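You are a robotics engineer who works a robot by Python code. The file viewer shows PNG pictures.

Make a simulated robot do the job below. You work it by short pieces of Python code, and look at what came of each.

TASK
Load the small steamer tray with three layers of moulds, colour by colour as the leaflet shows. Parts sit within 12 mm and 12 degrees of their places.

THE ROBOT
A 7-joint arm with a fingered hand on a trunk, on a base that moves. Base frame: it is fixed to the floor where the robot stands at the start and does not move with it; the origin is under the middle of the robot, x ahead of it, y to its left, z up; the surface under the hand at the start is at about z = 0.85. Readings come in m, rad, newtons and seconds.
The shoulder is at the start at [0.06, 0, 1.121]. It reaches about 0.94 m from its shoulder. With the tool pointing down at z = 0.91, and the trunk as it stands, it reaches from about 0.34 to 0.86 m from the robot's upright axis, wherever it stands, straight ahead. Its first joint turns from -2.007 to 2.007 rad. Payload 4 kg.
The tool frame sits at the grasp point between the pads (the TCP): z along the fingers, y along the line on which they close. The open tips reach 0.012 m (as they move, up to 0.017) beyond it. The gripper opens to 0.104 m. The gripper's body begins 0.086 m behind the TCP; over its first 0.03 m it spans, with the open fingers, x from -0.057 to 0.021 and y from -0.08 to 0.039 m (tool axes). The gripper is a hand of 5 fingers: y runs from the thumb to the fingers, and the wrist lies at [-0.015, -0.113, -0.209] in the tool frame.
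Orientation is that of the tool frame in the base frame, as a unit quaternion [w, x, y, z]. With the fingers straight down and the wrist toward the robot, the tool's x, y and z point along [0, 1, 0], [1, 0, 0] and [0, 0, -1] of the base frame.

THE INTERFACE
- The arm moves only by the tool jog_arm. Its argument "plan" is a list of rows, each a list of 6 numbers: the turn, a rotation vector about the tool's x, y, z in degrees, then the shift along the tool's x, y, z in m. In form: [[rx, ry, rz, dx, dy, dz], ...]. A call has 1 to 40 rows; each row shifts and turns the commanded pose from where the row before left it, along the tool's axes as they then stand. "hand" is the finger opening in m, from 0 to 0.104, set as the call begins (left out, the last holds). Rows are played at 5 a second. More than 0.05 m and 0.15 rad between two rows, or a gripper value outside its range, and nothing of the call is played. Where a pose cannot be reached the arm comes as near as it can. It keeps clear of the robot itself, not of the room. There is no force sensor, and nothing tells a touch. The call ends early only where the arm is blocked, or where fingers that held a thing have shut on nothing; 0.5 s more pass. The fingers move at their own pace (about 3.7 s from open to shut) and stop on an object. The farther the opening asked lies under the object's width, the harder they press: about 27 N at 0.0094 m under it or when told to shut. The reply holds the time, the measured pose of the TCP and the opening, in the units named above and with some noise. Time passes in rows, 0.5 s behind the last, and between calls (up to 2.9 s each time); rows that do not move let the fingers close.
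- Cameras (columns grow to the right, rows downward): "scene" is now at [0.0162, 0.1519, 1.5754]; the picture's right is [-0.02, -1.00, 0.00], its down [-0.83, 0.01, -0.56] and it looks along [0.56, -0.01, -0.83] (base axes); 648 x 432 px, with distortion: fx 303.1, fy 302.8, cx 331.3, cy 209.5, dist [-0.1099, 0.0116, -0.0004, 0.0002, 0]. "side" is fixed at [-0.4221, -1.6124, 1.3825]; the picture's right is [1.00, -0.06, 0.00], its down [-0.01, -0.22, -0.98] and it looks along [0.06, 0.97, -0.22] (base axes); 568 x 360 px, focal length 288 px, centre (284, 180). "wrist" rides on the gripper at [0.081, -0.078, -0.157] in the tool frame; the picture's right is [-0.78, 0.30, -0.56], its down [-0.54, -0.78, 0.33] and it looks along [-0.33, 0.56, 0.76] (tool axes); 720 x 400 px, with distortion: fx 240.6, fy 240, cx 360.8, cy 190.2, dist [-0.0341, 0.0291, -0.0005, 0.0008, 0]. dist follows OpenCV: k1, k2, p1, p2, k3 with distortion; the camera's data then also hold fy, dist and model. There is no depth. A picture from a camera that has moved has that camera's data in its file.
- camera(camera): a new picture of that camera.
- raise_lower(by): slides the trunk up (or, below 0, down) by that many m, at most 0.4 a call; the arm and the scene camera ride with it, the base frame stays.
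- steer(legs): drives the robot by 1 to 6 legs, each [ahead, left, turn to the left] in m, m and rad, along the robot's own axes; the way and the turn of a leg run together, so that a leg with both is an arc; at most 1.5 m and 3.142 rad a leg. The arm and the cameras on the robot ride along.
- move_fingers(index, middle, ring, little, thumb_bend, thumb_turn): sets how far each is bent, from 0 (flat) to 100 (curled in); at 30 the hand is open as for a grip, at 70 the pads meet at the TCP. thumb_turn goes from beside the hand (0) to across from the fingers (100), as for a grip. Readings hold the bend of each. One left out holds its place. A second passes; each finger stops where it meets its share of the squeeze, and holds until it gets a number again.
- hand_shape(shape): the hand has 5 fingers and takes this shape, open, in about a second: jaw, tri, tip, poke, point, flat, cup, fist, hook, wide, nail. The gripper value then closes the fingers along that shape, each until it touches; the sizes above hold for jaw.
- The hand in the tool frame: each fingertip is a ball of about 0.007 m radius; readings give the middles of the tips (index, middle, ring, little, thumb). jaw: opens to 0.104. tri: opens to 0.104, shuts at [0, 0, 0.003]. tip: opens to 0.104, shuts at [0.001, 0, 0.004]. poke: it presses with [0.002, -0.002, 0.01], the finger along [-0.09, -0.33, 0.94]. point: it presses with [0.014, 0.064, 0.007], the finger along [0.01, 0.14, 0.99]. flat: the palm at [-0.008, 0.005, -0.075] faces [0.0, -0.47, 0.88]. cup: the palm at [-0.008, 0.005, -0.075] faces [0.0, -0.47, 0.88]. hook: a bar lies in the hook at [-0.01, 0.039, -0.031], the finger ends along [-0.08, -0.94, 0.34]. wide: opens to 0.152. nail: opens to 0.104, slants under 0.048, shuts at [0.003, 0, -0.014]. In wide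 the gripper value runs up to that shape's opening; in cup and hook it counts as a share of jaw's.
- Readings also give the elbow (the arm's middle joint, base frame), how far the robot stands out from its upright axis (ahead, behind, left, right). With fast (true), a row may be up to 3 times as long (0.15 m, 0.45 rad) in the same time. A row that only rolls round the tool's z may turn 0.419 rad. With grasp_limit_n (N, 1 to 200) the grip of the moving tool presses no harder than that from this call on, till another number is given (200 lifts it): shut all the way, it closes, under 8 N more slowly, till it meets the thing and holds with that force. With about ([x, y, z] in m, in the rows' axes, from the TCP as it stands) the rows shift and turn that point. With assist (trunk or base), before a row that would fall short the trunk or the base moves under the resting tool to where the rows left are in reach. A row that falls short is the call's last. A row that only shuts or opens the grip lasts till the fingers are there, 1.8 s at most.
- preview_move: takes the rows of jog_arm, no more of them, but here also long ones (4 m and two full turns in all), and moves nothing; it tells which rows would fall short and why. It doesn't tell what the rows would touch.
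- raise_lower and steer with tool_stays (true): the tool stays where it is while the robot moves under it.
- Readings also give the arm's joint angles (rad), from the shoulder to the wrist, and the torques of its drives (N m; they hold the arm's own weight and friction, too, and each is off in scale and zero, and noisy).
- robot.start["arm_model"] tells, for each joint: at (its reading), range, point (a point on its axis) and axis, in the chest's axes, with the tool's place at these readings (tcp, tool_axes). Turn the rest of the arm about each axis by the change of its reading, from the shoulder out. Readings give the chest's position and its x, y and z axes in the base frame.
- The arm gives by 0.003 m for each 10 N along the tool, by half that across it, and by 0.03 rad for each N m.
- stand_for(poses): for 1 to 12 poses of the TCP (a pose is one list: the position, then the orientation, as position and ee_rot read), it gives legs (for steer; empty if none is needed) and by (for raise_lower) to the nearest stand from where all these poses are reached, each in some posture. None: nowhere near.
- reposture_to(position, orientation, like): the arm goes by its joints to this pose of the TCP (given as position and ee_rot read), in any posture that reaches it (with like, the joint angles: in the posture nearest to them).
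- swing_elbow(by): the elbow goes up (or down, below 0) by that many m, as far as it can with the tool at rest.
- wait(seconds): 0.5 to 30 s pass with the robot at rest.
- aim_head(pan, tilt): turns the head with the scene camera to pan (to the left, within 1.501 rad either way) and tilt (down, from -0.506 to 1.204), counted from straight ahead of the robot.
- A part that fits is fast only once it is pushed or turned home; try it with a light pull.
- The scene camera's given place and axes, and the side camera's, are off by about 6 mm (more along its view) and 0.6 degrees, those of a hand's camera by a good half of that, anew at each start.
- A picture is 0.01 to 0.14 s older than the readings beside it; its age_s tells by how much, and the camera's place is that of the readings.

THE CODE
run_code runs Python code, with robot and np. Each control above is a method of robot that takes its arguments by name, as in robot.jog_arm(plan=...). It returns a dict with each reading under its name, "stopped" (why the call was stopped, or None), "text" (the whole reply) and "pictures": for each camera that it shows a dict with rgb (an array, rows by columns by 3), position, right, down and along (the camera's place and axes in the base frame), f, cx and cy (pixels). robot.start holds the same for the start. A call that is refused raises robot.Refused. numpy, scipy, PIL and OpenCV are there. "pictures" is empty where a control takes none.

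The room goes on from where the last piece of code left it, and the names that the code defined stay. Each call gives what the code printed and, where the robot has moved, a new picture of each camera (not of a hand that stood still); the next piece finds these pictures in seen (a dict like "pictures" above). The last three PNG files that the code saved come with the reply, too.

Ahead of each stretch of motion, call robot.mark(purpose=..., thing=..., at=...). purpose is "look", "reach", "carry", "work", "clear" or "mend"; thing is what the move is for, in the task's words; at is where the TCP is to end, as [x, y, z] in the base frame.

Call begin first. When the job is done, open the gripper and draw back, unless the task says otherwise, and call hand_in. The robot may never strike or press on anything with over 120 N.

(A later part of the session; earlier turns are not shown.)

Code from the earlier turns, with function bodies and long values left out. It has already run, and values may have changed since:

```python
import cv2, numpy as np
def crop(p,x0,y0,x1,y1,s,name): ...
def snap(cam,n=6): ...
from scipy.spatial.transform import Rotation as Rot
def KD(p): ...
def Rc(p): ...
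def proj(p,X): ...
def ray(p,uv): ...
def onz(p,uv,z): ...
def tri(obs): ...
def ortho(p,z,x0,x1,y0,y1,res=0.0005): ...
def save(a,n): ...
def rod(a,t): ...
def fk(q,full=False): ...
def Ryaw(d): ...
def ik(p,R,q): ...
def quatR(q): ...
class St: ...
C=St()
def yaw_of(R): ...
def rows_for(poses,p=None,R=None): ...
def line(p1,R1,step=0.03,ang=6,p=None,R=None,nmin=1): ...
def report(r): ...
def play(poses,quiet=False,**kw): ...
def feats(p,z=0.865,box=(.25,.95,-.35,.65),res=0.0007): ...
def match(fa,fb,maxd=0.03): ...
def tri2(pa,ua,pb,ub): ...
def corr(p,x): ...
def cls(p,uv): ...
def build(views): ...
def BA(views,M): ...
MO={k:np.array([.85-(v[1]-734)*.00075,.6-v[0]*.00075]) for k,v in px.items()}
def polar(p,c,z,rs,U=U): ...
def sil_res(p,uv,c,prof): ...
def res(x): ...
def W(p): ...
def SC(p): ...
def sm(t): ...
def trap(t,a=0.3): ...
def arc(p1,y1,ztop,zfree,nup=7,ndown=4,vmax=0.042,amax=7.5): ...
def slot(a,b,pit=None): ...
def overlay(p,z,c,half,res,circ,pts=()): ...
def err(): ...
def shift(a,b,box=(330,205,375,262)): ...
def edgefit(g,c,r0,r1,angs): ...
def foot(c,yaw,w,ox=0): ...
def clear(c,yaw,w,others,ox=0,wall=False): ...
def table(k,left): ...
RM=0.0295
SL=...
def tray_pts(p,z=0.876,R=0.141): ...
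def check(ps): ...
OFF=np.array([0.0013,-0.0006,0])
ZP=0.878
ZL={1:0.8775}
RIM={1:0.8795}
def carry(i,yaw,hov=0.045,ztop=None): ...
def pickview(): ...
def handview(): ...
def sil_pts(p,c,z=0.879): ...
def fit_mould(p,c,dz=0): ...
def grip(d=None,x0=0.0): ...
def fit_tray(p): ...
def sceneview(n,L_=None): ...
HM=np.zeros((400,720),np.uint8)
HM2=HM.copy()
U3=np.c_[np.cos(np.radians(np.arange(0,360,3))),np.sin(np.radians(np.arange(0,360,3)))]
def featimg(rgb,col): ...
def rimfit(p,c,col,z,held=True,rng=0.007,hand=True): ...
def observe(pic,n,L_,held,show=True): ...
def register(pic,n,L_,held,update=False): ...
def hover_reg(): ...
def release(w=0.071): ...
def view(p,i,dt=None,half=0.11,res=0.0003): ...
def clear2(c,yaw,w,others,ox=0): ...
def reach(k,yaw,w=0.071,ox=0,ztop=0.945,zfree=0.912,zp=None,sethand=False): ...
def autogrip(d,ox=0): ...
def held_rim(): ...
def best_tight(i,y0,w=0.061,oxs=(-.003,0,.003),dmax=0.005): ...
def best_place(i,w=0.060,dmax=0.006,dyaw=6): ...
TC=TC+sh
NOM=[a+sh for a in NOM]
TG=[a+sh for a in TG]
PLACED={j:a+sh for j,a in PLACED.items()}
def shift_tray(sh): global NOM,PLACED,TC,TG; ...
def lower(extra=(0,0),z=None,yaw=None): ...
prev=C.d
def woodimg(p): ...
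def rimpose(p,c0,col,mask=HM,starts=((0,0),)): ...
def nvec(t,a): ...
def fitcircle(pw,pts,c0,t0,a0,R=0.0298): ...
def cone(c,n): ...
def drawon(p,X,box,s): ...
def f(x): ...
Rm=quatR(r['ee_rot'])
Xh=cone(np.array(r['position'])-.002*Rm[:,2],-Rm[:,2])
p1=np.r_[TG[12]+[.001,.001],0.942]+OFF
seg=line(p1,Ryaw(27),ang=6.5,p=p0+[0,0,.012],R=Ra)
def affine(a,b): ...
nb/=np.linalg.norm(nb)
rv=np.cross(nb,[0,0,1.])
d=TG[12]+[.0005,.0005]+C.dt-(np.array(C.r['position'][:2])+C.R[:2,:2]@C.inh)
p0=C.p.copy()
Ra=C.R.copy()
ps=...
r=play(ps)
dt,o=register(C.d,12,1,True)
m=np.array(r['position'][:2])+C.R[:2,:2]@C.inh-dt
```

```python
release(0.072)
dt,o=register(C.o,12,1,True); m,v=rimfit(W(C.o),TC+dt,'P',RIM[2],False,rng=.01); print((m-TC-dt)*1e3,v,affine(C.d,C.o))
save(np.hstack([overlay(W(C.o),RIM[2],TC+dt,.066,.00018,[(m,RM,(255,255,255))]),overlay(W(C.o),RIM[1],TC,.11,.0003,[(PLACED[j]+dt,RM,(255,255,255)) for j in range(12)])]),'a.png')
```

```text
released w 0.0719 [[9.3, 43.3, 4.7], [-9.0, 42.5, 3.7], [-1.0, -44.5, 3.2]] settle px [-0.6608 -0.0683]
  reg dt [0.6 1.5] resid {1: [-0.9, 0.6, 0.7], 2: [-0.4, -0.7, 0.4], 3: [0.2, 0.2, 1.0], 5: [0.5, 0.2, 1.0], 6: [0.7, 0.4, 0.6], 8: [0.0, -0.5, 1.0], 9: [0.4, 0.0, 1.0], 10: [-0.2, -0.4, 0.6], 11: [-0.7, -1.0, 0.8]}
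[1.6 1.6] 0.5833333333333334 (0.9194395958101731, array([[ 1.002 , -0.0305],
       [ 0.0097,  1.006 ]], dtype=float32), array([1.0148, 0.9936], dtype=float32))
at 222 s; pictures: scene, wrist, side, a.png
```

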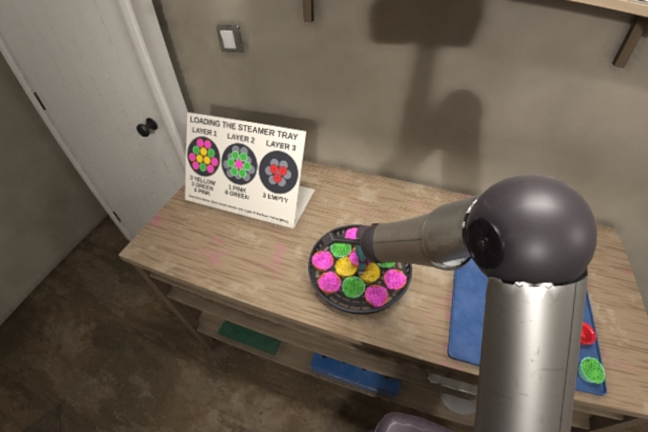

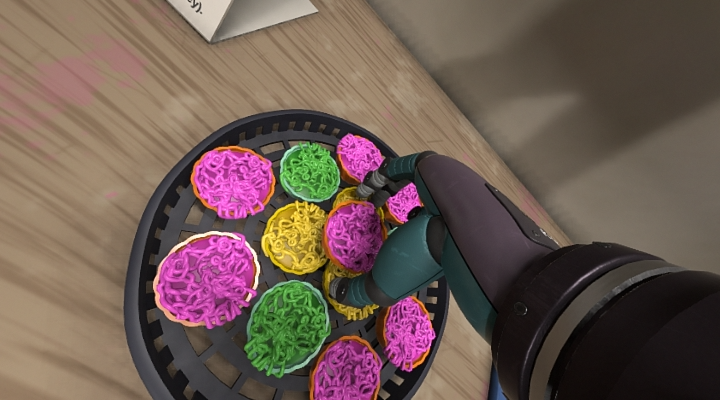

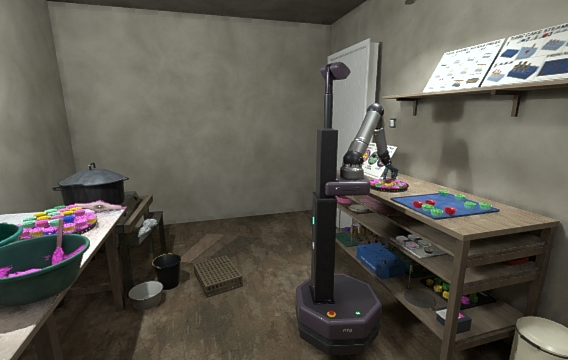

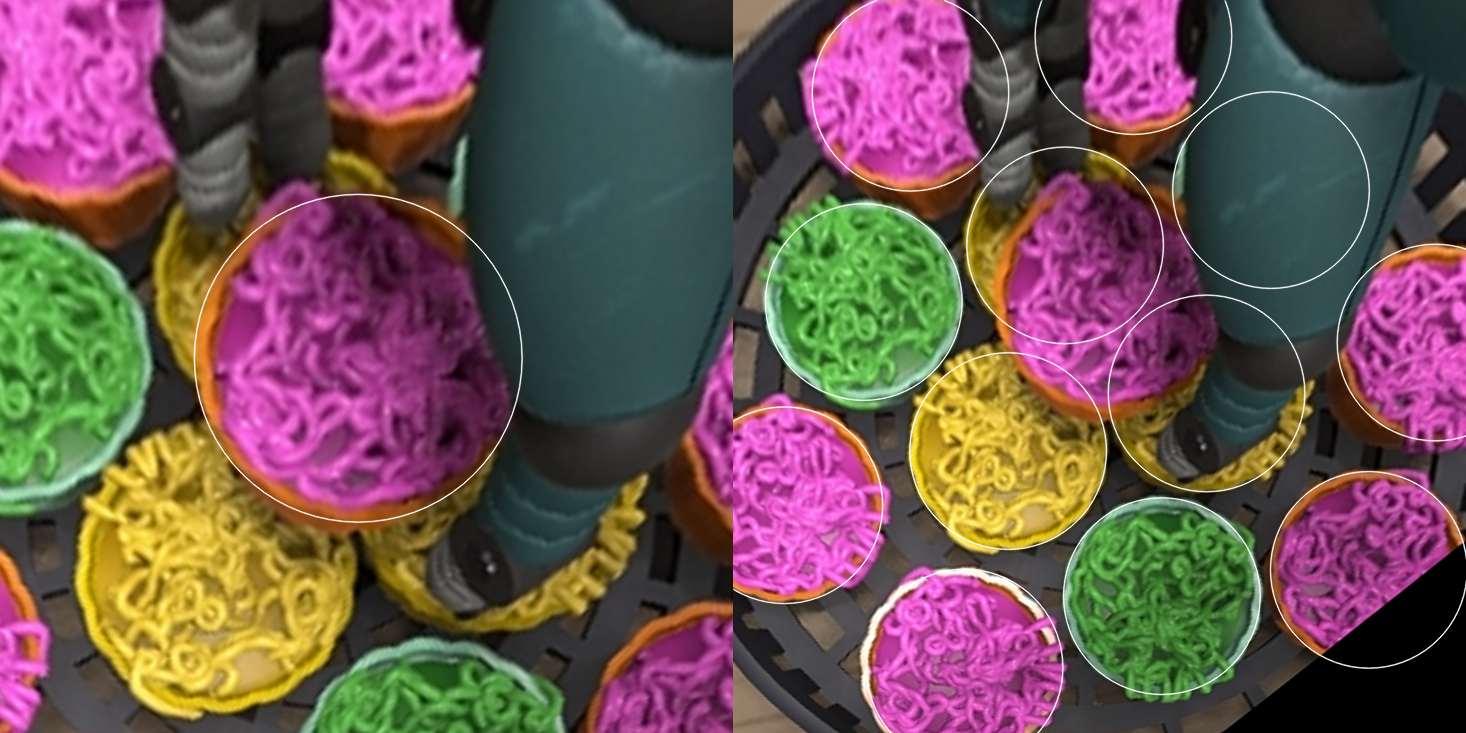

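```python
PLACED[12]=m-dt
for j,o_ in {13:(0,2.7),14:(2.2,2.0),15:(-1.5,0.5),16:(3.0,1.2),17:(-2.8,0.3),18:(.8,-3)}.items(): TG[j]=NOM[j]+np.array(o_)*1e-3
def foot(c,yaw,w,ox=0):
    h=w/2+0.007; F=np.array([[.0085,h,.0075],[.0085,h+.003,.008],[-.009,h,.0075],[-.009,h+.003,.008],[0,-h,.008],[0,-h-.002,.009]])
    F[:,0]-=ox+.0018; F[:,1]+=.002; return c+F[:,:2]@Ryaw(yaw)[:2,:2].T,F[:,2]
def observe(pic,n,L_,held,show=True):
    # moulds of all layers up to L_, leaving out what upper moulds hide
    global HM,HM2
    p=W(pic); o={}; h1,h2=HM,HM2
    try:
        for l in range(1,L_+1):
            oc=np.zeros_like(h1)
            for j in range(n):
                if SL[j][1]>l:
                    c=PLACED.get(j,TG[j]); z=RIM[SL[j][1]]
                    X=np.r_[np.c_[c+.034*U3,np.full(120,z+.002)],np.c_[c+.025*U3,np.full(120,z-.03)]]
                    cv2.fillConvexPoly(oc,cv2.convexHull(proj(p,X).clip(-2000,2000).astype(np.int32)),1)
            HM,HM2=h1|oc,h2|oc
            for j in range(n):
                if SL[j][1]!=l: continue
                m,v=rimfit(p,PLACED.get(j,TG[j]),SL[j][0],RIM[l],held)
                if m is not None and v>0.4: o[j]=(m,v)
    finally: HM,HM2=h1,h2
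    return o
def setz(L_):
    ZL[L_]=C.r['position'][2]*0.7+0.3*0.878-0.001+0.030*(L_-1); print('place z',round(ZL[L_],4))
d=reach('G8',5,ox=-0.001,ztop=0.97,zfree=0.942); autogrip(d,-0.001); setz(2); b=sceneview(13); carry(13,25); hover_reg(); held_rim()
save(np.hstack([view(C.h,13,dt=C.dt),handview()]),'a.png'); save(b,'b.png')
```

```text
G8 clearance 27.4
t 229.0 stop None pos [0.4477, -0.1464, 0.8764] err mm [-3.3 -0.9 -1.6] rot err [-0.08 -0.08 -0.06] yaw 4.9 w 0.0719 bend [42.0, 42.0, 95.0, 96.0, 43.0, 99.0]
mould in tool frame mm [-0.6  2. ] 50
by rim [0.2 1.5]
joints [0.171, 0.639, -0.435, 2.173, 1.939, 0.613, -2.367] elbow [0.2657, -0.035, 1.4024]
grip w 0.0487 tips [[9.4, 30.8, 4.1], [-8.9, 31.0, 4.2], [-0.6, -33.2, 3.1]] in hand [-2.   1.8] 47 moved px [ 1.5244 -0.8205]
place z 0.9057
t 237.2 stop None pos [0.4301, 0.4515, 0.9494] err mm [-0.2 -0.5 -1.3] rot err [ 0.    0.   -0.25] yaw 24.7 w 0.0478 bend [51.0, 52.0, 100.0, 100.0, 51.0, 100.0]
joints [-0.981, 0.667, -0.03, 1.646, 2.264, -0.384, -1.857] elbow [0.1807, 0.1796, 1.3973]
slip px [-0.0274  0.2268]
tray seen off mm [0.7 1.2] 93 0.0007
  reg dt [-0.5  1.1] resid {1: [-0.9, 0.3, 0.5], 2: [-0.9, -1.7, 0.5], 3: [-0.1, -0.1, 1.0], 8: [-0.1, 1.5, 1.0], 9: [0.3, -0.1, 1.0], 10: [-0.1, -0.5, 0.5], 11: [-0.5, -0.9, 1.0]}
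held by rim [2.  2.8]
at 237 s; pictures: scene, wrist, side, a.png, b.png
```

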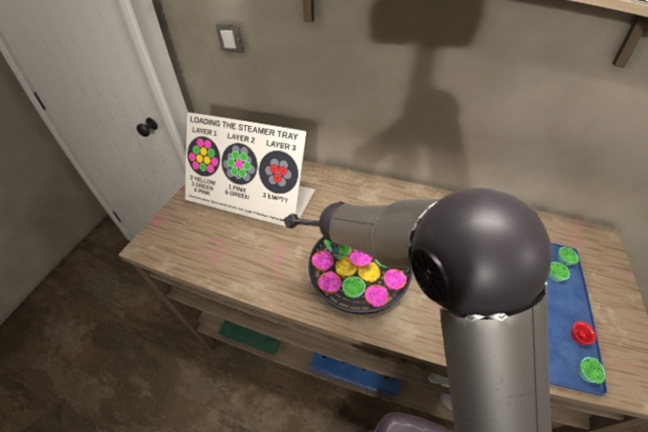

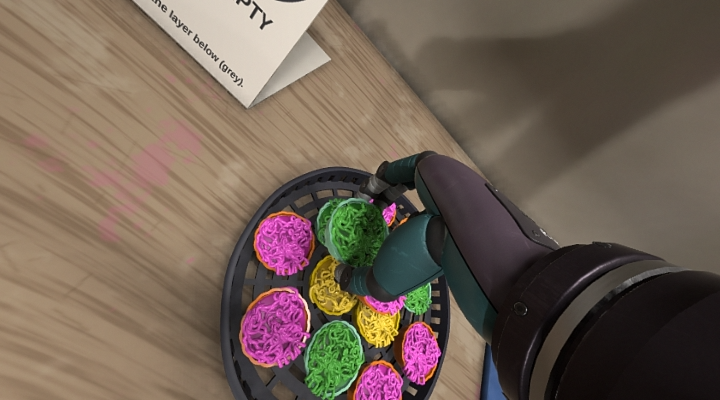

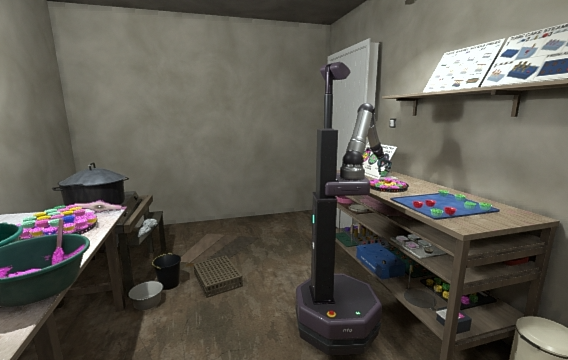

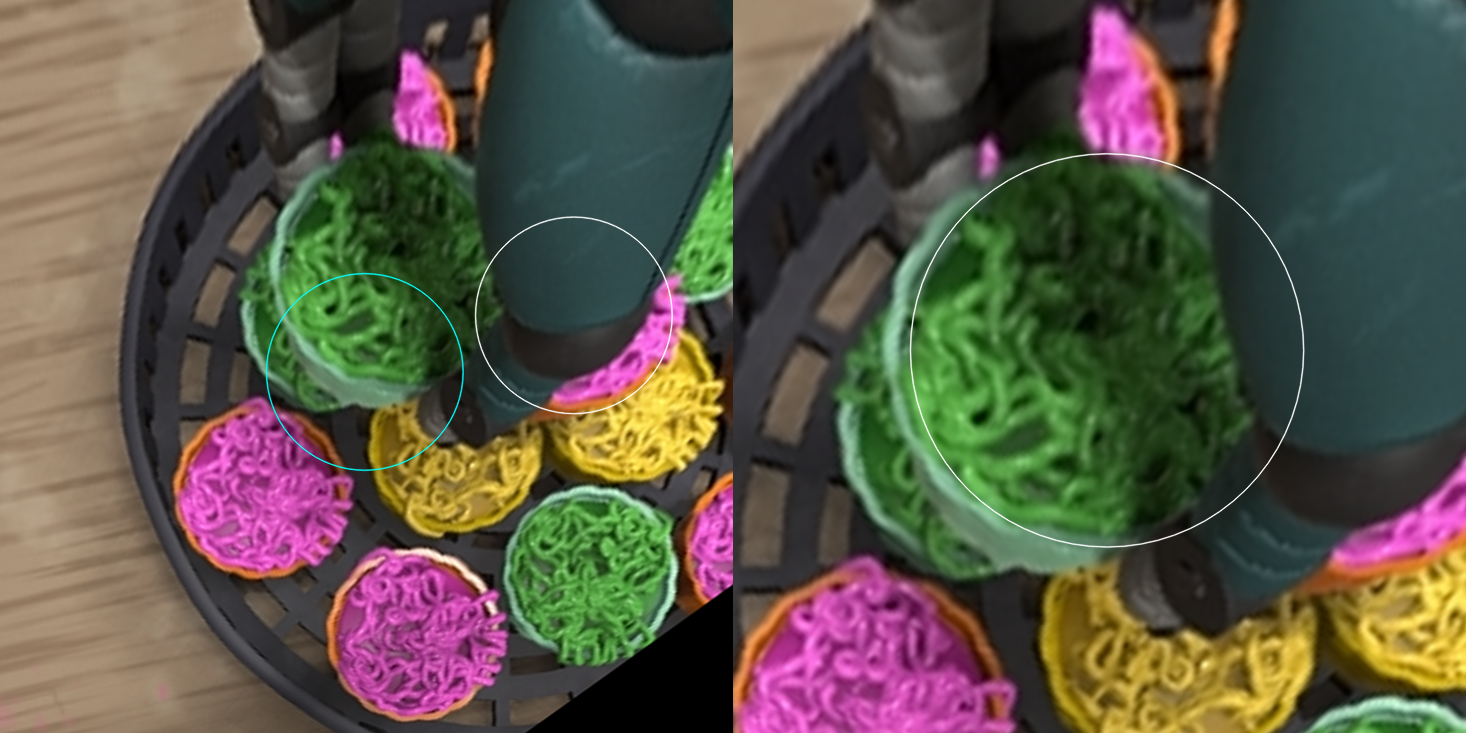

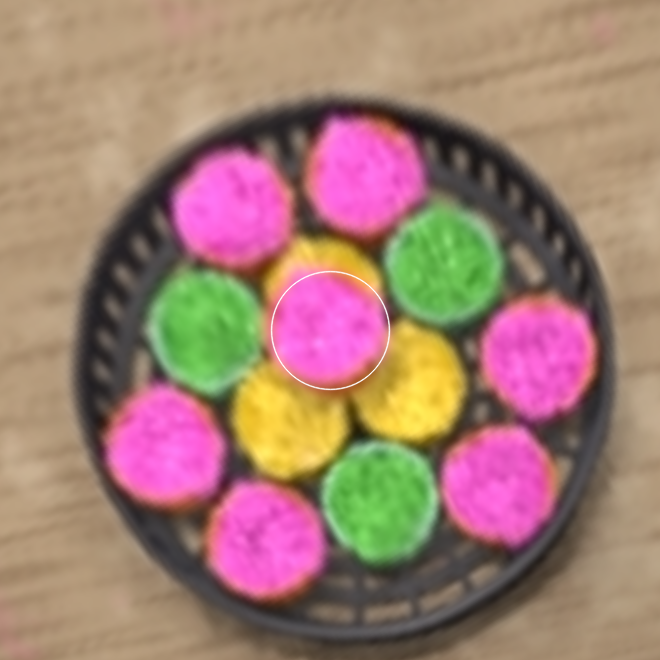

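```python
print(C.r['fingertips'])
C.inh=np.array([.0008,.0028]); lower(z=0.9068)
save(np.hstack([view(C.d,13),overlay(W(C.d),RIM[1],TG[13],.11,.0003,[(PLACED[j]+C.dl,RM,(255,255,255)) for j in range(12)]+[(PLACED[13]+C.dl,.02,(0,255,255))])]),'a.png')
if np.linalg.norm(PLACED[13]-TG[13])<0.0045 and C.r['gripper_width']>0.045: release(0.072); save(view(C.o,13),'b.png')
```

```text
[[0.0094, 0.0308, 0.0041], [-0.0089, 0.031, 0.0042], [-0.0253, -0.0048, -0.0642], [-0.0366, -0.0058, -0.0692], [-0.0006, -0.0332, 0.0031]]
t 238.8 stop None pos [0.4291, 0.4505, 0.9073] err mm [ 1.  -0.5  0.5] rot err [ 0.    0.   -0.25] yaw 24.7 w 0.0478 bend [51.0, 52.0, 100.0, 100.0, 51.0, 100.0]
  reg dt [-0.1  0.7] resid {2: [-0.9, -1.3, 0.5], 3: [0.3, -0.1, 0.8], 8: [-0.1, 0.7, 1.0], 9: [0.3, -0.5, 0.7], 10: [-0.1, -0.1, 0.4], 11: [-0.9, -0.1, 1.0]}
corr [-2.2 -1.1] shift px [-0.0437 -0.0289] vs target mm [-0.1  0.1] tq -16.36 -17.03
released w 0.0719 [[8.4, 42.6, 3.1], [-9.1, 43.0, 4.4], [-0.1, -43.9, 3.2]] settle px [ 0.1292 -0.1134]
  reg dt [-0.   0.5] resid {2: [-0.6, -1.5, 0.5], 3: [0.2, 0.1, 0.8], 8: [-0.2, 0.5, 1.0], 9: [0.2, -0.3, 0.8], 10: [-0.2, 0.1, 0.4], 11: [-0.2, -0.3, 1.0], 13: [-1.0, -0.3, 0.5]}
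at 240 s; pictures: scene, wrist, side, a.png, b.png
```

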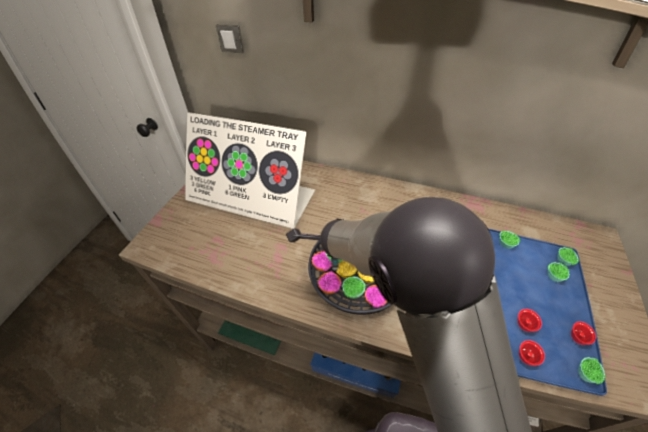

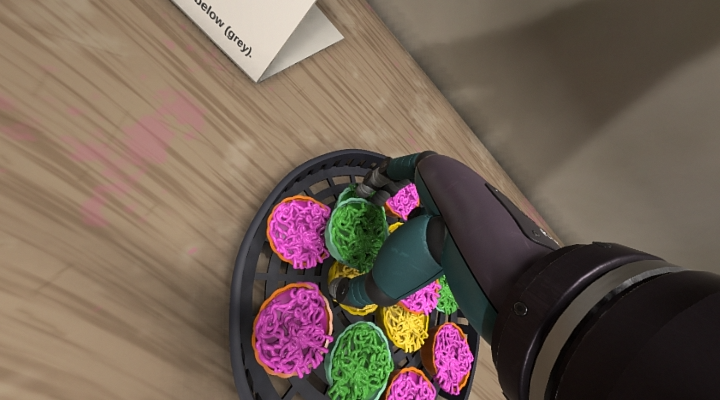

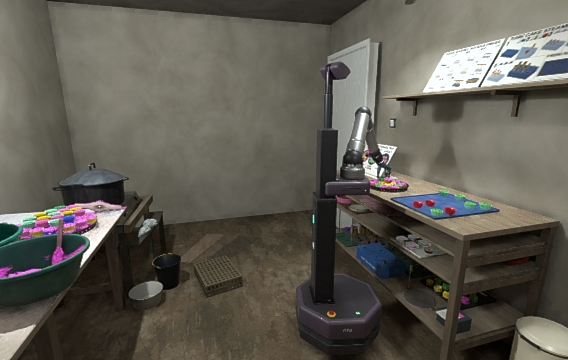

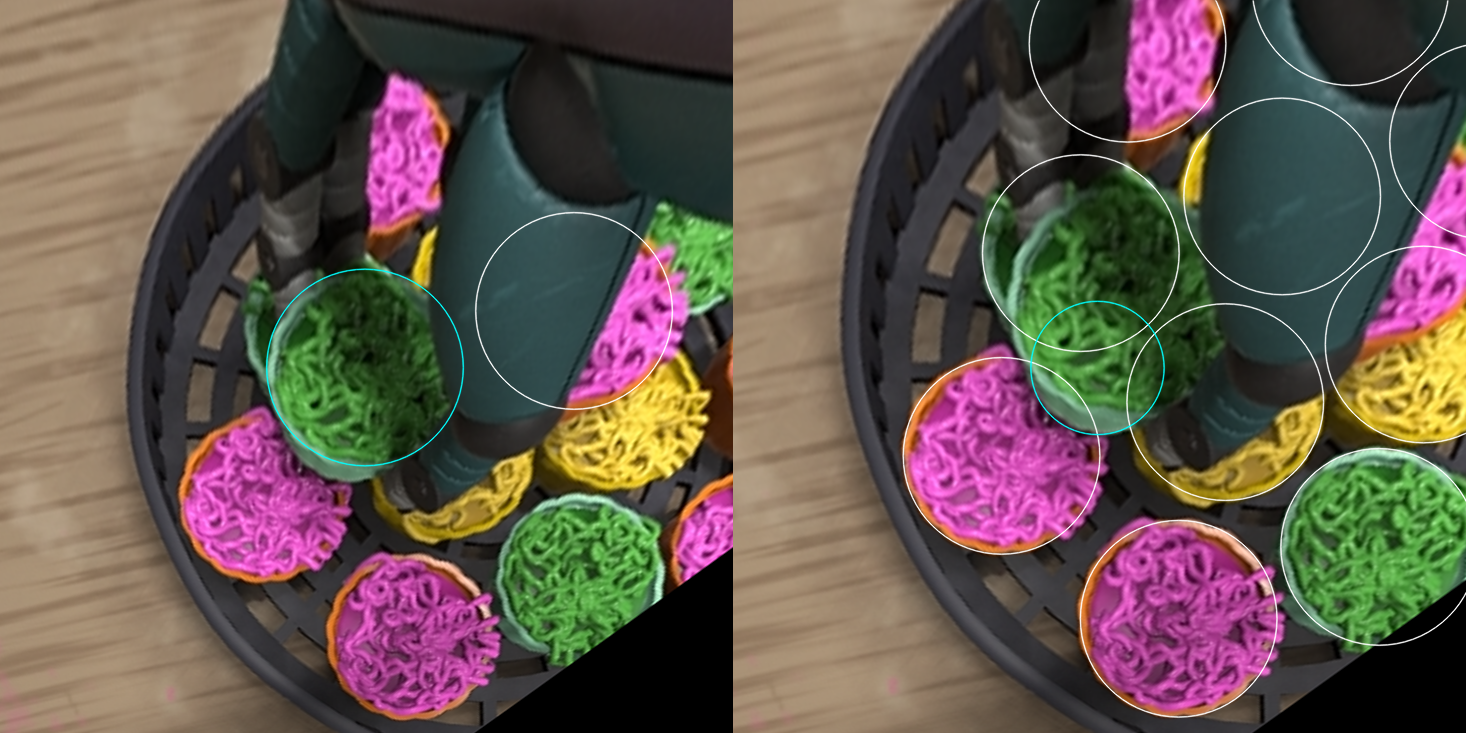

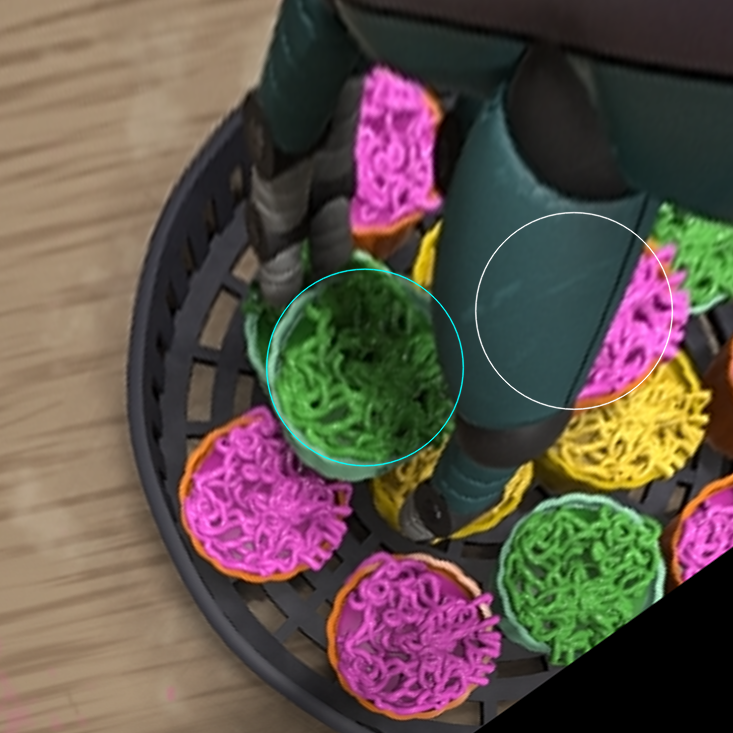

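```python
ZL[2]=0.9080
def held_rim():
    tcp=np.array(C.r['position']); m,v=rimfit(W(C.h),tcp[:2]+C.R[:2,:2]@C.inh,C.k[0],tcp[2]+0.0022,False,rng=.004)
    h=C.R[:2,:2].T@(m-tcp[:2]); print('held by rim',np.round(h*1e3,1),'by outline',np.round(C.inh*1e3,1)); return h
d=reach('G1',40,ox=-0.001,ztop=0.97,zfree=0.942); autogrip(d,-0.001); b=sceneview(14); carry(14,100); hover_reg(); h=held_rim()
print(clear2(TG[14],100,0.072,[PLACED[j] for j in (12,13)],C.inh[0]))
save(np.hstack([view(C.h,14,dt=C.dt),handview()]),'a.png'); save(b,'b.png')
```

```text
G1 clearance 69.0
would fall short: row 17, 18, 19 (row 17: joint 7 at its end (1 is at the shoulder); short by 0.012 m and 0.0 rad; another posture of the arm reaches the last pose; with assist the robot looks for a place from which the rows are in reach)
fingertips at the last pose, as now bent (base frame): [[0.741, 0.174, 0.873], [0.752, 0.16, 0.873], [0.724, 0.116, 0.933], [0.731, 0.106, 0.94], [0.68, 0.112, 0.874]]
Traceback (most recent call last):
  File "code55", line 6, in <module>
    d=reach('G1',40,ox=-0.001,ztop=0.97,zfree=0.942); autogrip(d,-0.001); b=sceneview(14); carry(14,100); hover_reg(); h=held_rim()
  File "code26", line 8, in reach
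    check(ps)
    ~~~~~^^^^
  File "code17", line 24, in check
    if 'every row is in reach' not in pv['text']: print(pv['text']); raise RuntimeError('preview')
                                                                     ^^^^^^^^^^^^^^^^^^^^^^^^^^^^^
RuntimeError: preview
at 240 s; pictures: scene, wrist, side
```

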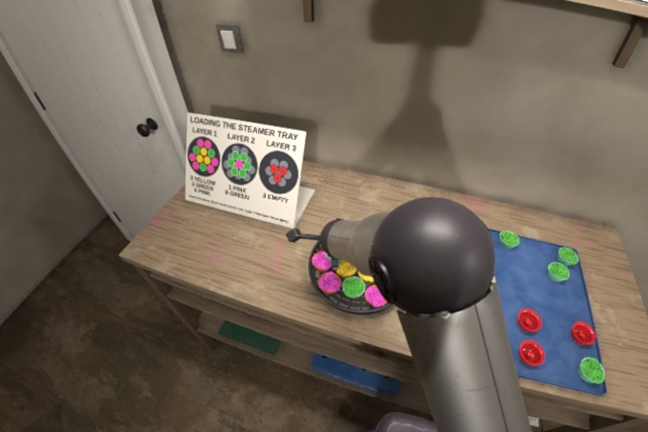

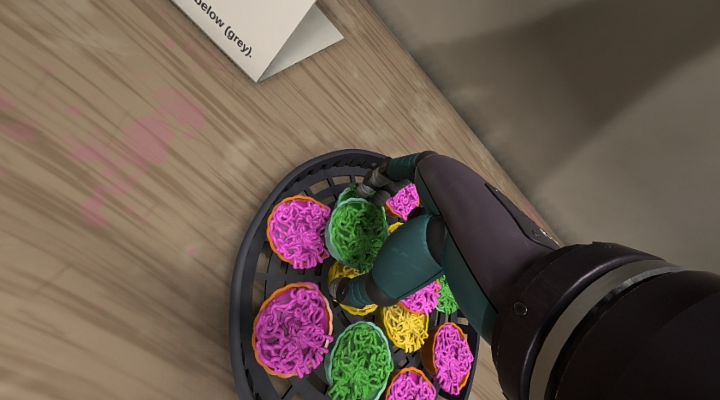

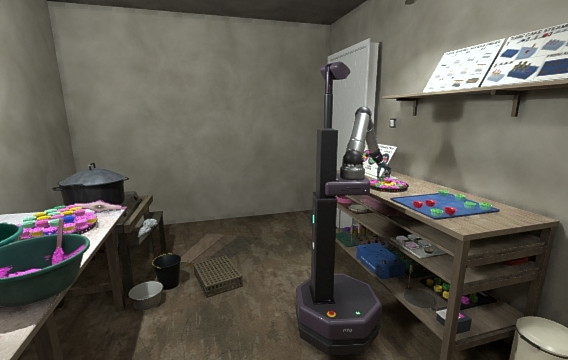

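```python
qa,e=ik(np.r_[C.p[:2],0.995],C.R,np.array(C.r['joint angles'])); print(qa,e)
pB=np.r_[MO['G1']+[.002,.003],0.975]
qb,e=ik(pB,Ryaw(40),np.array([0.1,0.9,0.4,1.3,0.3,0.4,-1.0])); print(qb,e)
for t in np.linspace(0,1,9):
    p_,R_=fk(qa+(qb-qa)*t); print(round(t,2),p_,'tilt',round(np.degrees(np.arccos(-R_[2,2])),1),'cam',p_+R_@[.081,-.078,-.157])
```

```text
[-0.9401  0.5892  0.0309  1.6213  2.3721 -0.4732 -2.0023] 2.2562973857245393e-05
[ 0.0568  0.8965  0.2797  1.1695  0.275   0.5783 -0.8284] 1.1634328780017086e-05
code56:6: RuntimeWarning: invalid value encountered in arccos
  p_,R_=fk(qa+(qb-qa)*t); print(round(t,2),p_,'tilt',round(np.degrees(np.arccos(-R_[2,2])),1),'cam',p_+R_@[.081,-.078,-.157])
0.0 [0.4281 0.451  0.995 ] tilt nan cam [0.3232 0.4914 1.152 ]
0.12 [0.4997 0.453  1.013 ] tilt 8.9 cam [0.3749 0.4768 1.1584]
0.25 [0.5592 0.4464 1.0287] tilt 15.6 cam [0.4208 0.4538 1.1632]
0.38 [0.6071 0.4297 1.0386] tilt 19.7 cam [0.4614 0.4224 1.1651]
0.5 [0.6448 0.4011 1.0401] tilt 20.9 cam [0.4974 0.3827 1.1636]
0.62 [0.6738 0.3589 1.0326] tilt 19.4 cam [0.5296 0.3351 1.1589]
0.75 [0.6952 0.3017 1.0173] tilt 15.1 cam [0.5582 0.2802 1.1517]
0.88 [0.7093 0.2286 0.9969] tilt 8.5 cam [0.5829 0.2189 1.1426]
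1.0 [0.7151 0.14   0.975 ] tilt nan cam [0.6033 0.1519 1.132 ]
at 240 s; pictures: none, as the robot has not moved
```

```python
r=play(line(np.r_[C.p[:2],0.99],C.R,step=0.02)); C.after=snap('wrist',3); register(C.after,14,2,False,True)
pB=np.r_[MO['G1']+[.0008,.0034],0.975]+OFF; qq=Rot.from_matrix(Ryaw(40)).as_quat()
robot.mark(purpose='reach',thing='green mould',at=[float(pB[0]),float(pB[1]),0.878])
r=robot.reposture_to(position=[float(x) for x in pB],orientation=[float(qq[3]),*map(float,qq[:3])],like=[float(x) for x in qb])
C.p=pB.copy(); C.R=Ryaw(40); C.r=r; report(r); print(r['joint angles'],r['chest position'])
assert np.linalg.norm(np.array(r['position'])-pB)<0.005 and not r['stopped']
pic=snap('wrist',3); m,n=fit_mould(W(pic),MO['G1']); dd=m-r['position'][:2]+.001*C.R[:2,0]; print(dd,n)
assert np.linalg.norm(dd)<0.007
r=play(line(np.r_[C.p[:2]+0.6*dd,ZP],C.R,step=0.022))
C.k='G1'; C.pre=snap('wrist',3); m,n=fit_mould(W(C.pre),m); d=C.R[:2,:2].T@(m-r['position'][:2]); print(d,n)
save(pickview(),'a.png'); save(sceneview(14),'b.png')
```

```text
t 242.2 stop None pos [0.429, 0.4509, 0.9891] err mm [ 0.9 -0.1 -0.9] rot err [ 0.    0.   -0.25] yaw 24.7 w 0.0719 bend [42.0, 42.0, 95.0, 96.0, 43.0, 99.0]
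  reg dt [-1.   0.4] resid {1: [-0.8, 0.6, 0.4], 2: [-0.8, -0.6, 0.5], 3: [-0.0, 0.2, 1.0], 5: [-0.4, 0.2, 0.4], 6: [-0.0, 0.6, 0.7], 8: [0.4, -0.6, 1.0], 9: [0.4, -0.2, 0.7], 10: [-0.0, 0.2, 0.7], 11: [-0.4, 0.2, 1.0], 13: [-0.8, 0.2, 1.0]}
t 245.5 stop None pos [0.7144, 0.1406, 0.975] err mm [-0.8  0.8  0. ] rot err [ 0.2   0.16 -0.05] yaw 39.9 w 0.0719 bend [42.0, 42.0, 95.0, 96.0, 43.0, 99.0]
[0.073, 0.892, 0.298, 1.178, 0.262, 0.576, -0.822] [0.0009, 0.0006, 1.1225]
[-0.0002 -0.0008] 67
t 247.4 stop None pos [0.7153, 0.1389, 0.8773] err mm [ 0.2 -0.4 -0.7] rot err [ 0.05  0.1  -0.05] yaw 39.9 w 0.0719 bend [42.0, 42.0, 95.0, 96.0, 43.0, 99.0]
[ 0.0005 -0.0007] 41
at 247 s; pictures: scene, wrist, side, a.png, b.png
```

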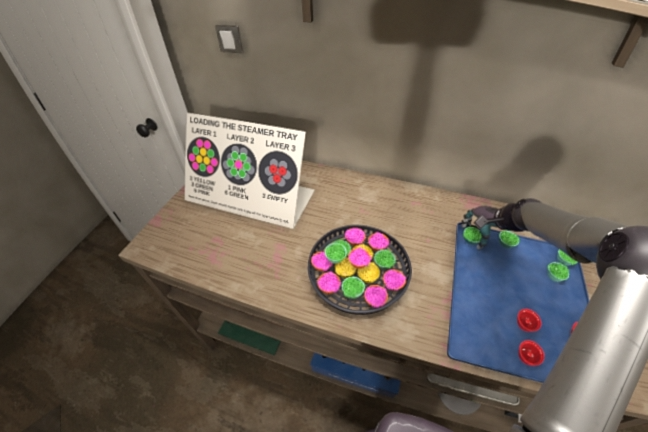

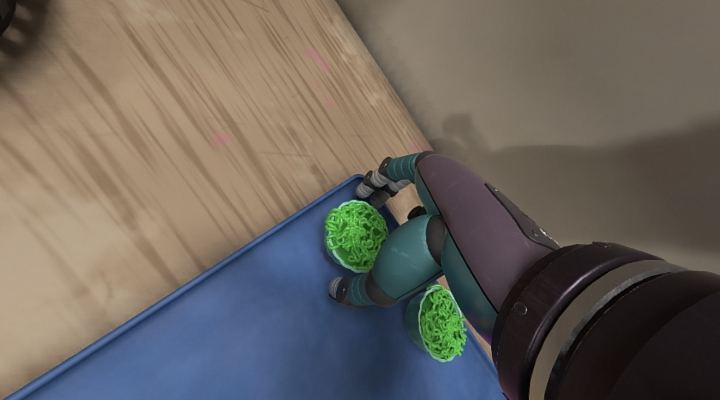

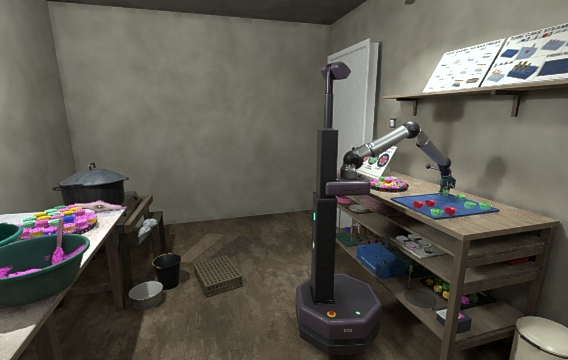

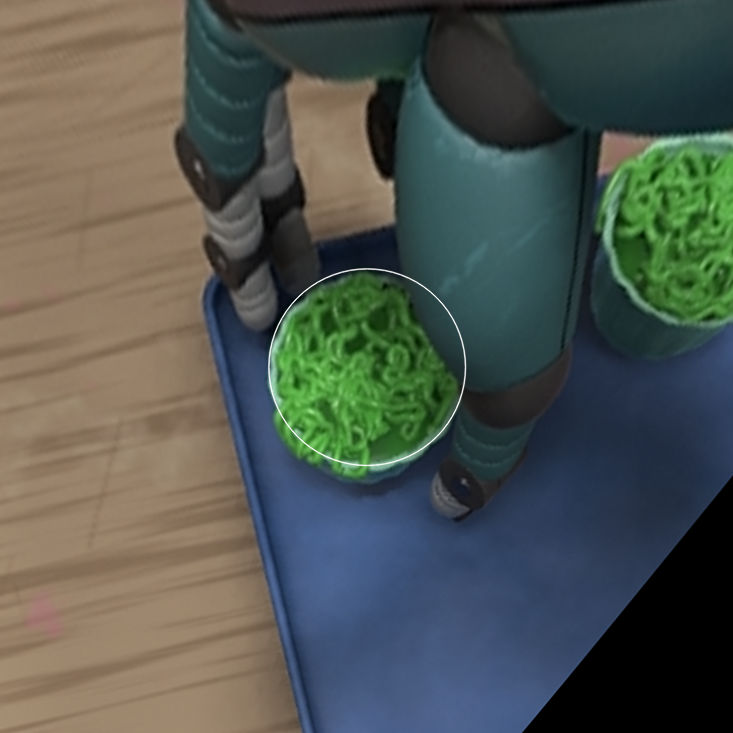

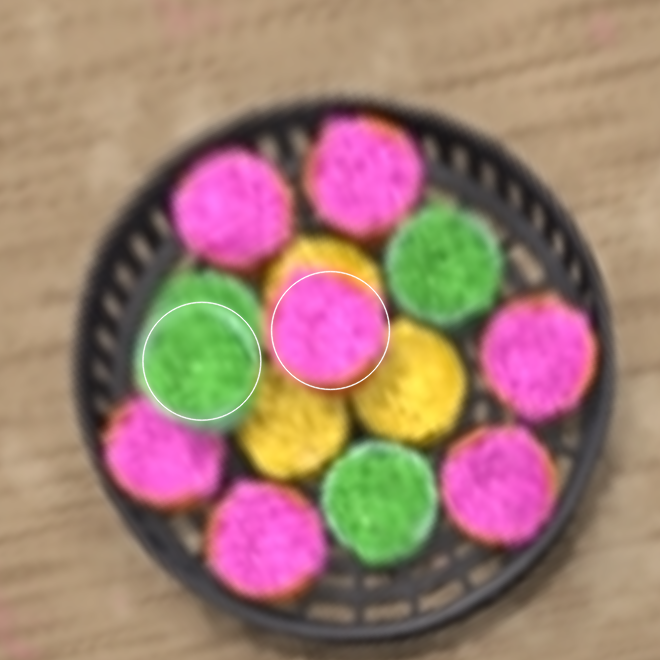

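```python
grip(); carry(14,100); hover_reg(); h=held_rim()
print(clear2(TG[14],100,0.072,[PLACED[j] for j in (12,13)],C.inh[0]))
save(np.hstack([view(C.h,14,dt=C.dt),handview()]),'a.png')
```

```text
grip w 0.0479 tips [[8.6, 30.4, 4.4], [-9.0, 30.2, 4.3], [-0.3, -33.4, 1.9]] in hand [-0.   1.5] 44 moved px [ 0.7071 -1.0163]
t 253.3 stop None pos [0.4954, 0.4311, 0.9519] err mm [-0.9 -0.3 -1.1] rot err [ 0.    0.   -0.13] yaw 99.9 w 0.0476 bend [52.0, 52.0, 100.0, 100.0, 51.0, 100.0]
joints [-0.244, 0.969, 0.637, 1.246, 0.11, 0.756, -1.248] elbow [0.3388, 0.0711, 1.3204]
slip px [-0.523  -0.5722]
tray seen off mm [0.6 2.2] 82 0.0003
  reg dt [-0.7  3.5] resid {0: [0.1, -0.5, 0.5], 2: [-0.3, -0.5, 0.7], 3: [0.5, -0.1, 1.0], 4: [0.9, -0.1, 1.0], 7: [0.5, 0.3, 0.8], 8: [0.1, 0.3, 1.0], 9: [0.5, -0.5, 0.5], 10: [0.5, -0.1, 0.7], 11: [0.1, -0.5, 0.5], 12: [-0.7, -0.1, 1.0], 13: [-1.1, 0.3, 1.0]}
held by rim [-2.3  3.1] by outline [-0.   1.5]
(np.float64(0.01733617604407031), np.float64(0.019834718225702812))
at 253 s; pictures: scene, wrist, side, a.png
```

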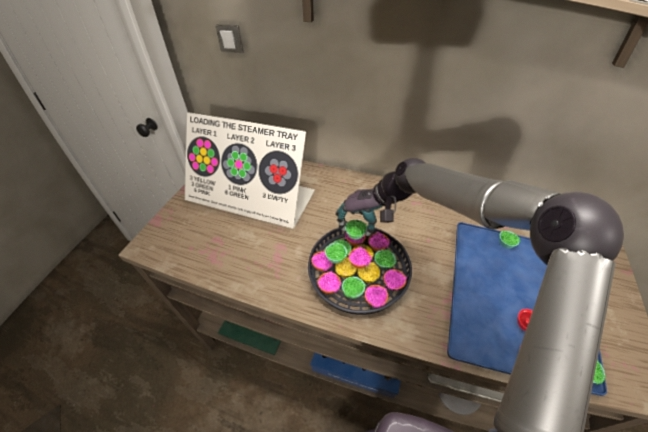

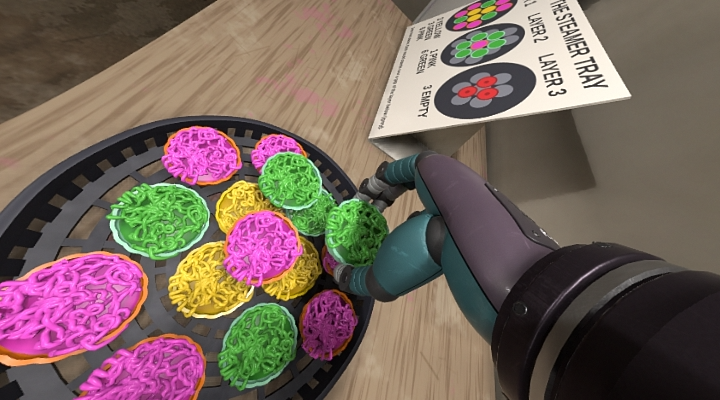

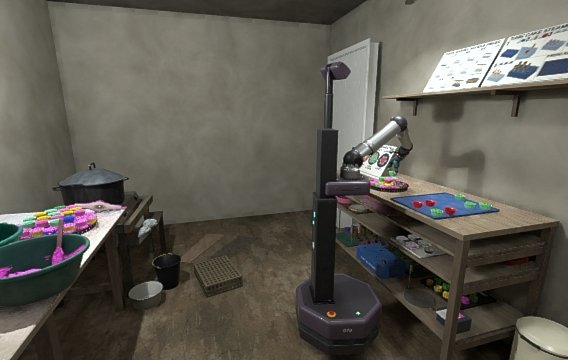

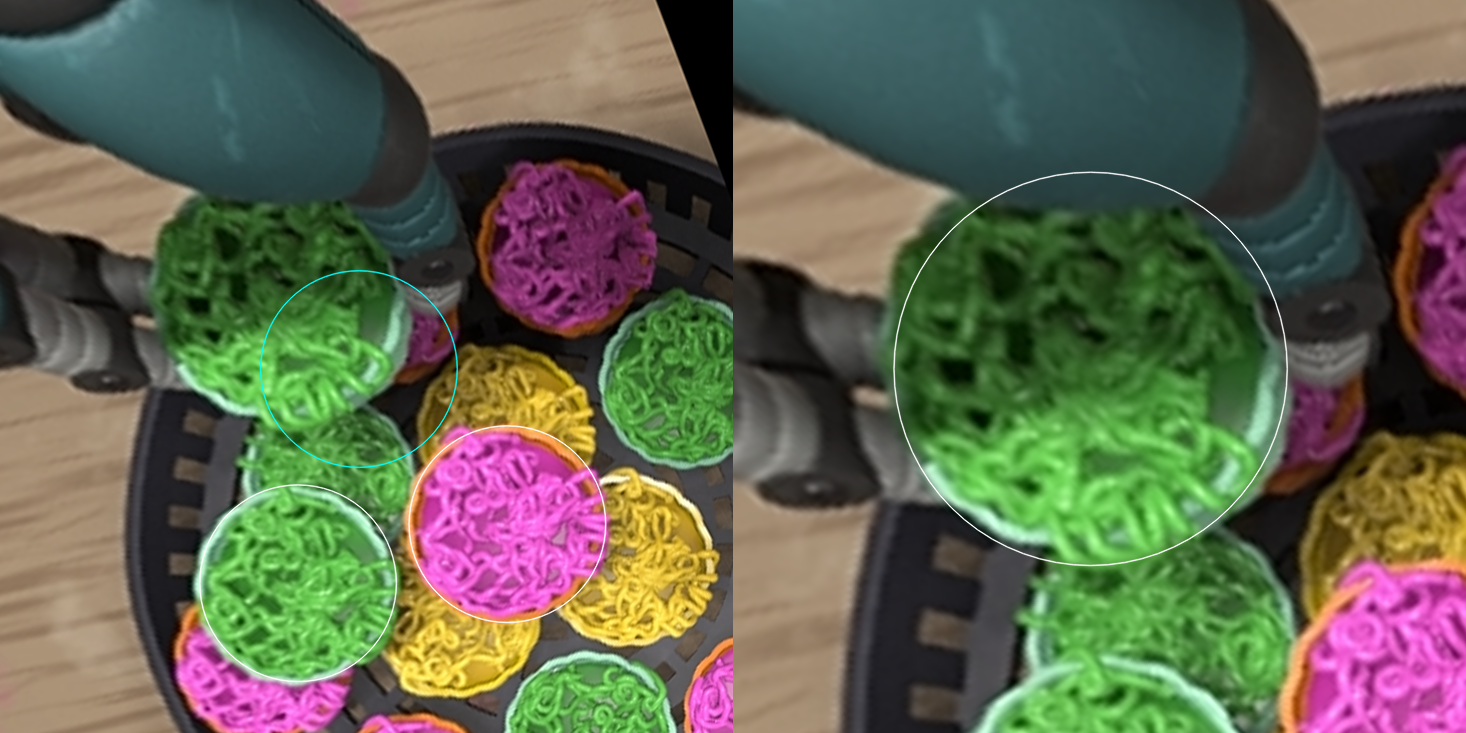

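```python
def safe_release(w=0.072):
    assert np.linalg.norm(PLACED[C.i]-TG[C.i])<0.0045 and C.r['gripper_width']>0.044
    release(w); s_=shift(C.d,C.o); cc=affine(C.d,C.o); print('match',round(cc[0],2),cc[2])
    assert np.linalg.norm(s_)<3 and cc[0]>0.7
C.inh=np.array([-.0012,.0021]); lower(z=0.9075); safe_release(); a=view(C.o,14)
d=reach('G2',35,ox=-0.001,ztop=0.97,zfree=0.942); autogrip(d,-0.001); b=sceneview(15); carry(15,107); hover_reg(); h=held_rim()
print(clear2(TG[15],107,0.072,[PLACED[j] for j in (12,13,14)],C.inh[0]))
save(np.hstack([view(C.h,15,dt=C.dt),handview()]),'a.png'); save(np.hstack([a[:660],b]),'b.png')
```

```text
t 254.9 stop None pos [0.4947, 0.4354, 0.9076] err mm [0.4 1.5 0.1] rot err [ 0.01 -0.11 -0.13] yaw 99.9 w 0.0474 bend [52.0, 52.0, 100.0, 100.0, 51.0, 100.0]
  reg dt [-1.7  4.3] resid {2: [-0.1, -1.3, 0.7], 3: [-0.1, -0.1, 1.0], 4: [0.7, -0.5, 0.7], 7: [1.1, -0.5, 0.8], 8: [-0.5, 0.3, 1.0], 9: [-0.1, 0.3, 0.5], 10: [-0.1, -0.5, 0.6], 12: [0.3, -0.1, 0.9], 13: [-0.5, 0.7, 1.0]}
corr [-2.   2.5] shift px [0.7938 0.3924] vs target mm [ 2.4 -0. ] tq -19.15 -18.8
released w 0.0721 [[9.3, 43.1, 3.8], [-9.1, 42.8, 4.3], [0.4, -44.3, 3.0]] settle px [-0.1183 -0.2697]
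  reg dt [-1.4  4.3] resid {2: [-0.4, -1.3, 0.7], 3: [0.0, -0.1, 1.0], 4: [0.8, -0.5, 0.7], 7: [0.8, -0.1, 0.8], 8: [-0.4, 0.3, 1.0], 9: [0.0, 0.3, 0.5], 10: [0.0, -0.5, 0.6], 12: [0.0, -0.1, 1.0], 13: [-0.4, 0.3, 1.0], 14: [-0.4, -0.5, 0.5]}
match 0.96 [1.0044 0.9947]
G2 clearance 90.3
t 262.3 stop None pos [0.7609, 0.0373, 0.8774] err mm [ 0.6 -1.1 -0.6] rot err [ 0.15 -0.21  0.08] yaw 35.1 w 0.0722 bend [42.0, 42.0, 95.0, 96.0, 42.0, 99.0]
mould in tool frame mm [ 2.3 -1.2] 35
by rim [ 3.  -1.7]
joints [0.225, 1.154, 0.337, 0.993, 0.253, 0.541, -0.96] elbow [0.3733, -0.0699, 1.265]
grip w 0.0476 tips [[9.3, 30.0, 3.2], [-9.2, 28.7, 3.4], [0.3, -33.4, 3.2]] in hand [-2.8  1. ] 41 moved px [ 3.255  -2.2911]
t 269.4 stop None pos [0.3821, 0.4033, 0.9526] err mm [-1.2  0.3 -0.4] rot err [0.11 0.02 0.02] yaw 107.0 w 0.0473 bend [52.0, 53.0, 100.0, 100.0, 50.0, 100.0]
joints [-0.145, 0.806, 0.763, 1.648, 0.138, 0.593, -1.314] elbow [0.3112, 0.0356, 1.3629]
slip px [ 0.218  -0.1324]
tray seen off mm [-0.3  1.9] 91 0.0004
  reg dt [-1.6  2.6] resid {2: [-0.6, -1.2, 0.7], 3: [-0.2, 0.0, 1.0], 4: [0.6, -0.4, 0.6], 7: [0.6, 0.0, 0.8], 8: [0.2, 0.4, 0.6], 10: [0.2, 0.0, 1.0], 12: [-1.4, -3.6, 0.4], 14: [0.2, 0.0, 0.5]}
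held by rim [-2.2  0.3] by outline [-2.8  1. ]
(np.float64(0.014482261018933067), np.float64(0.022266544146052274))
at 269 s; pictures: scene, wrist, side, a.png, b.png
```

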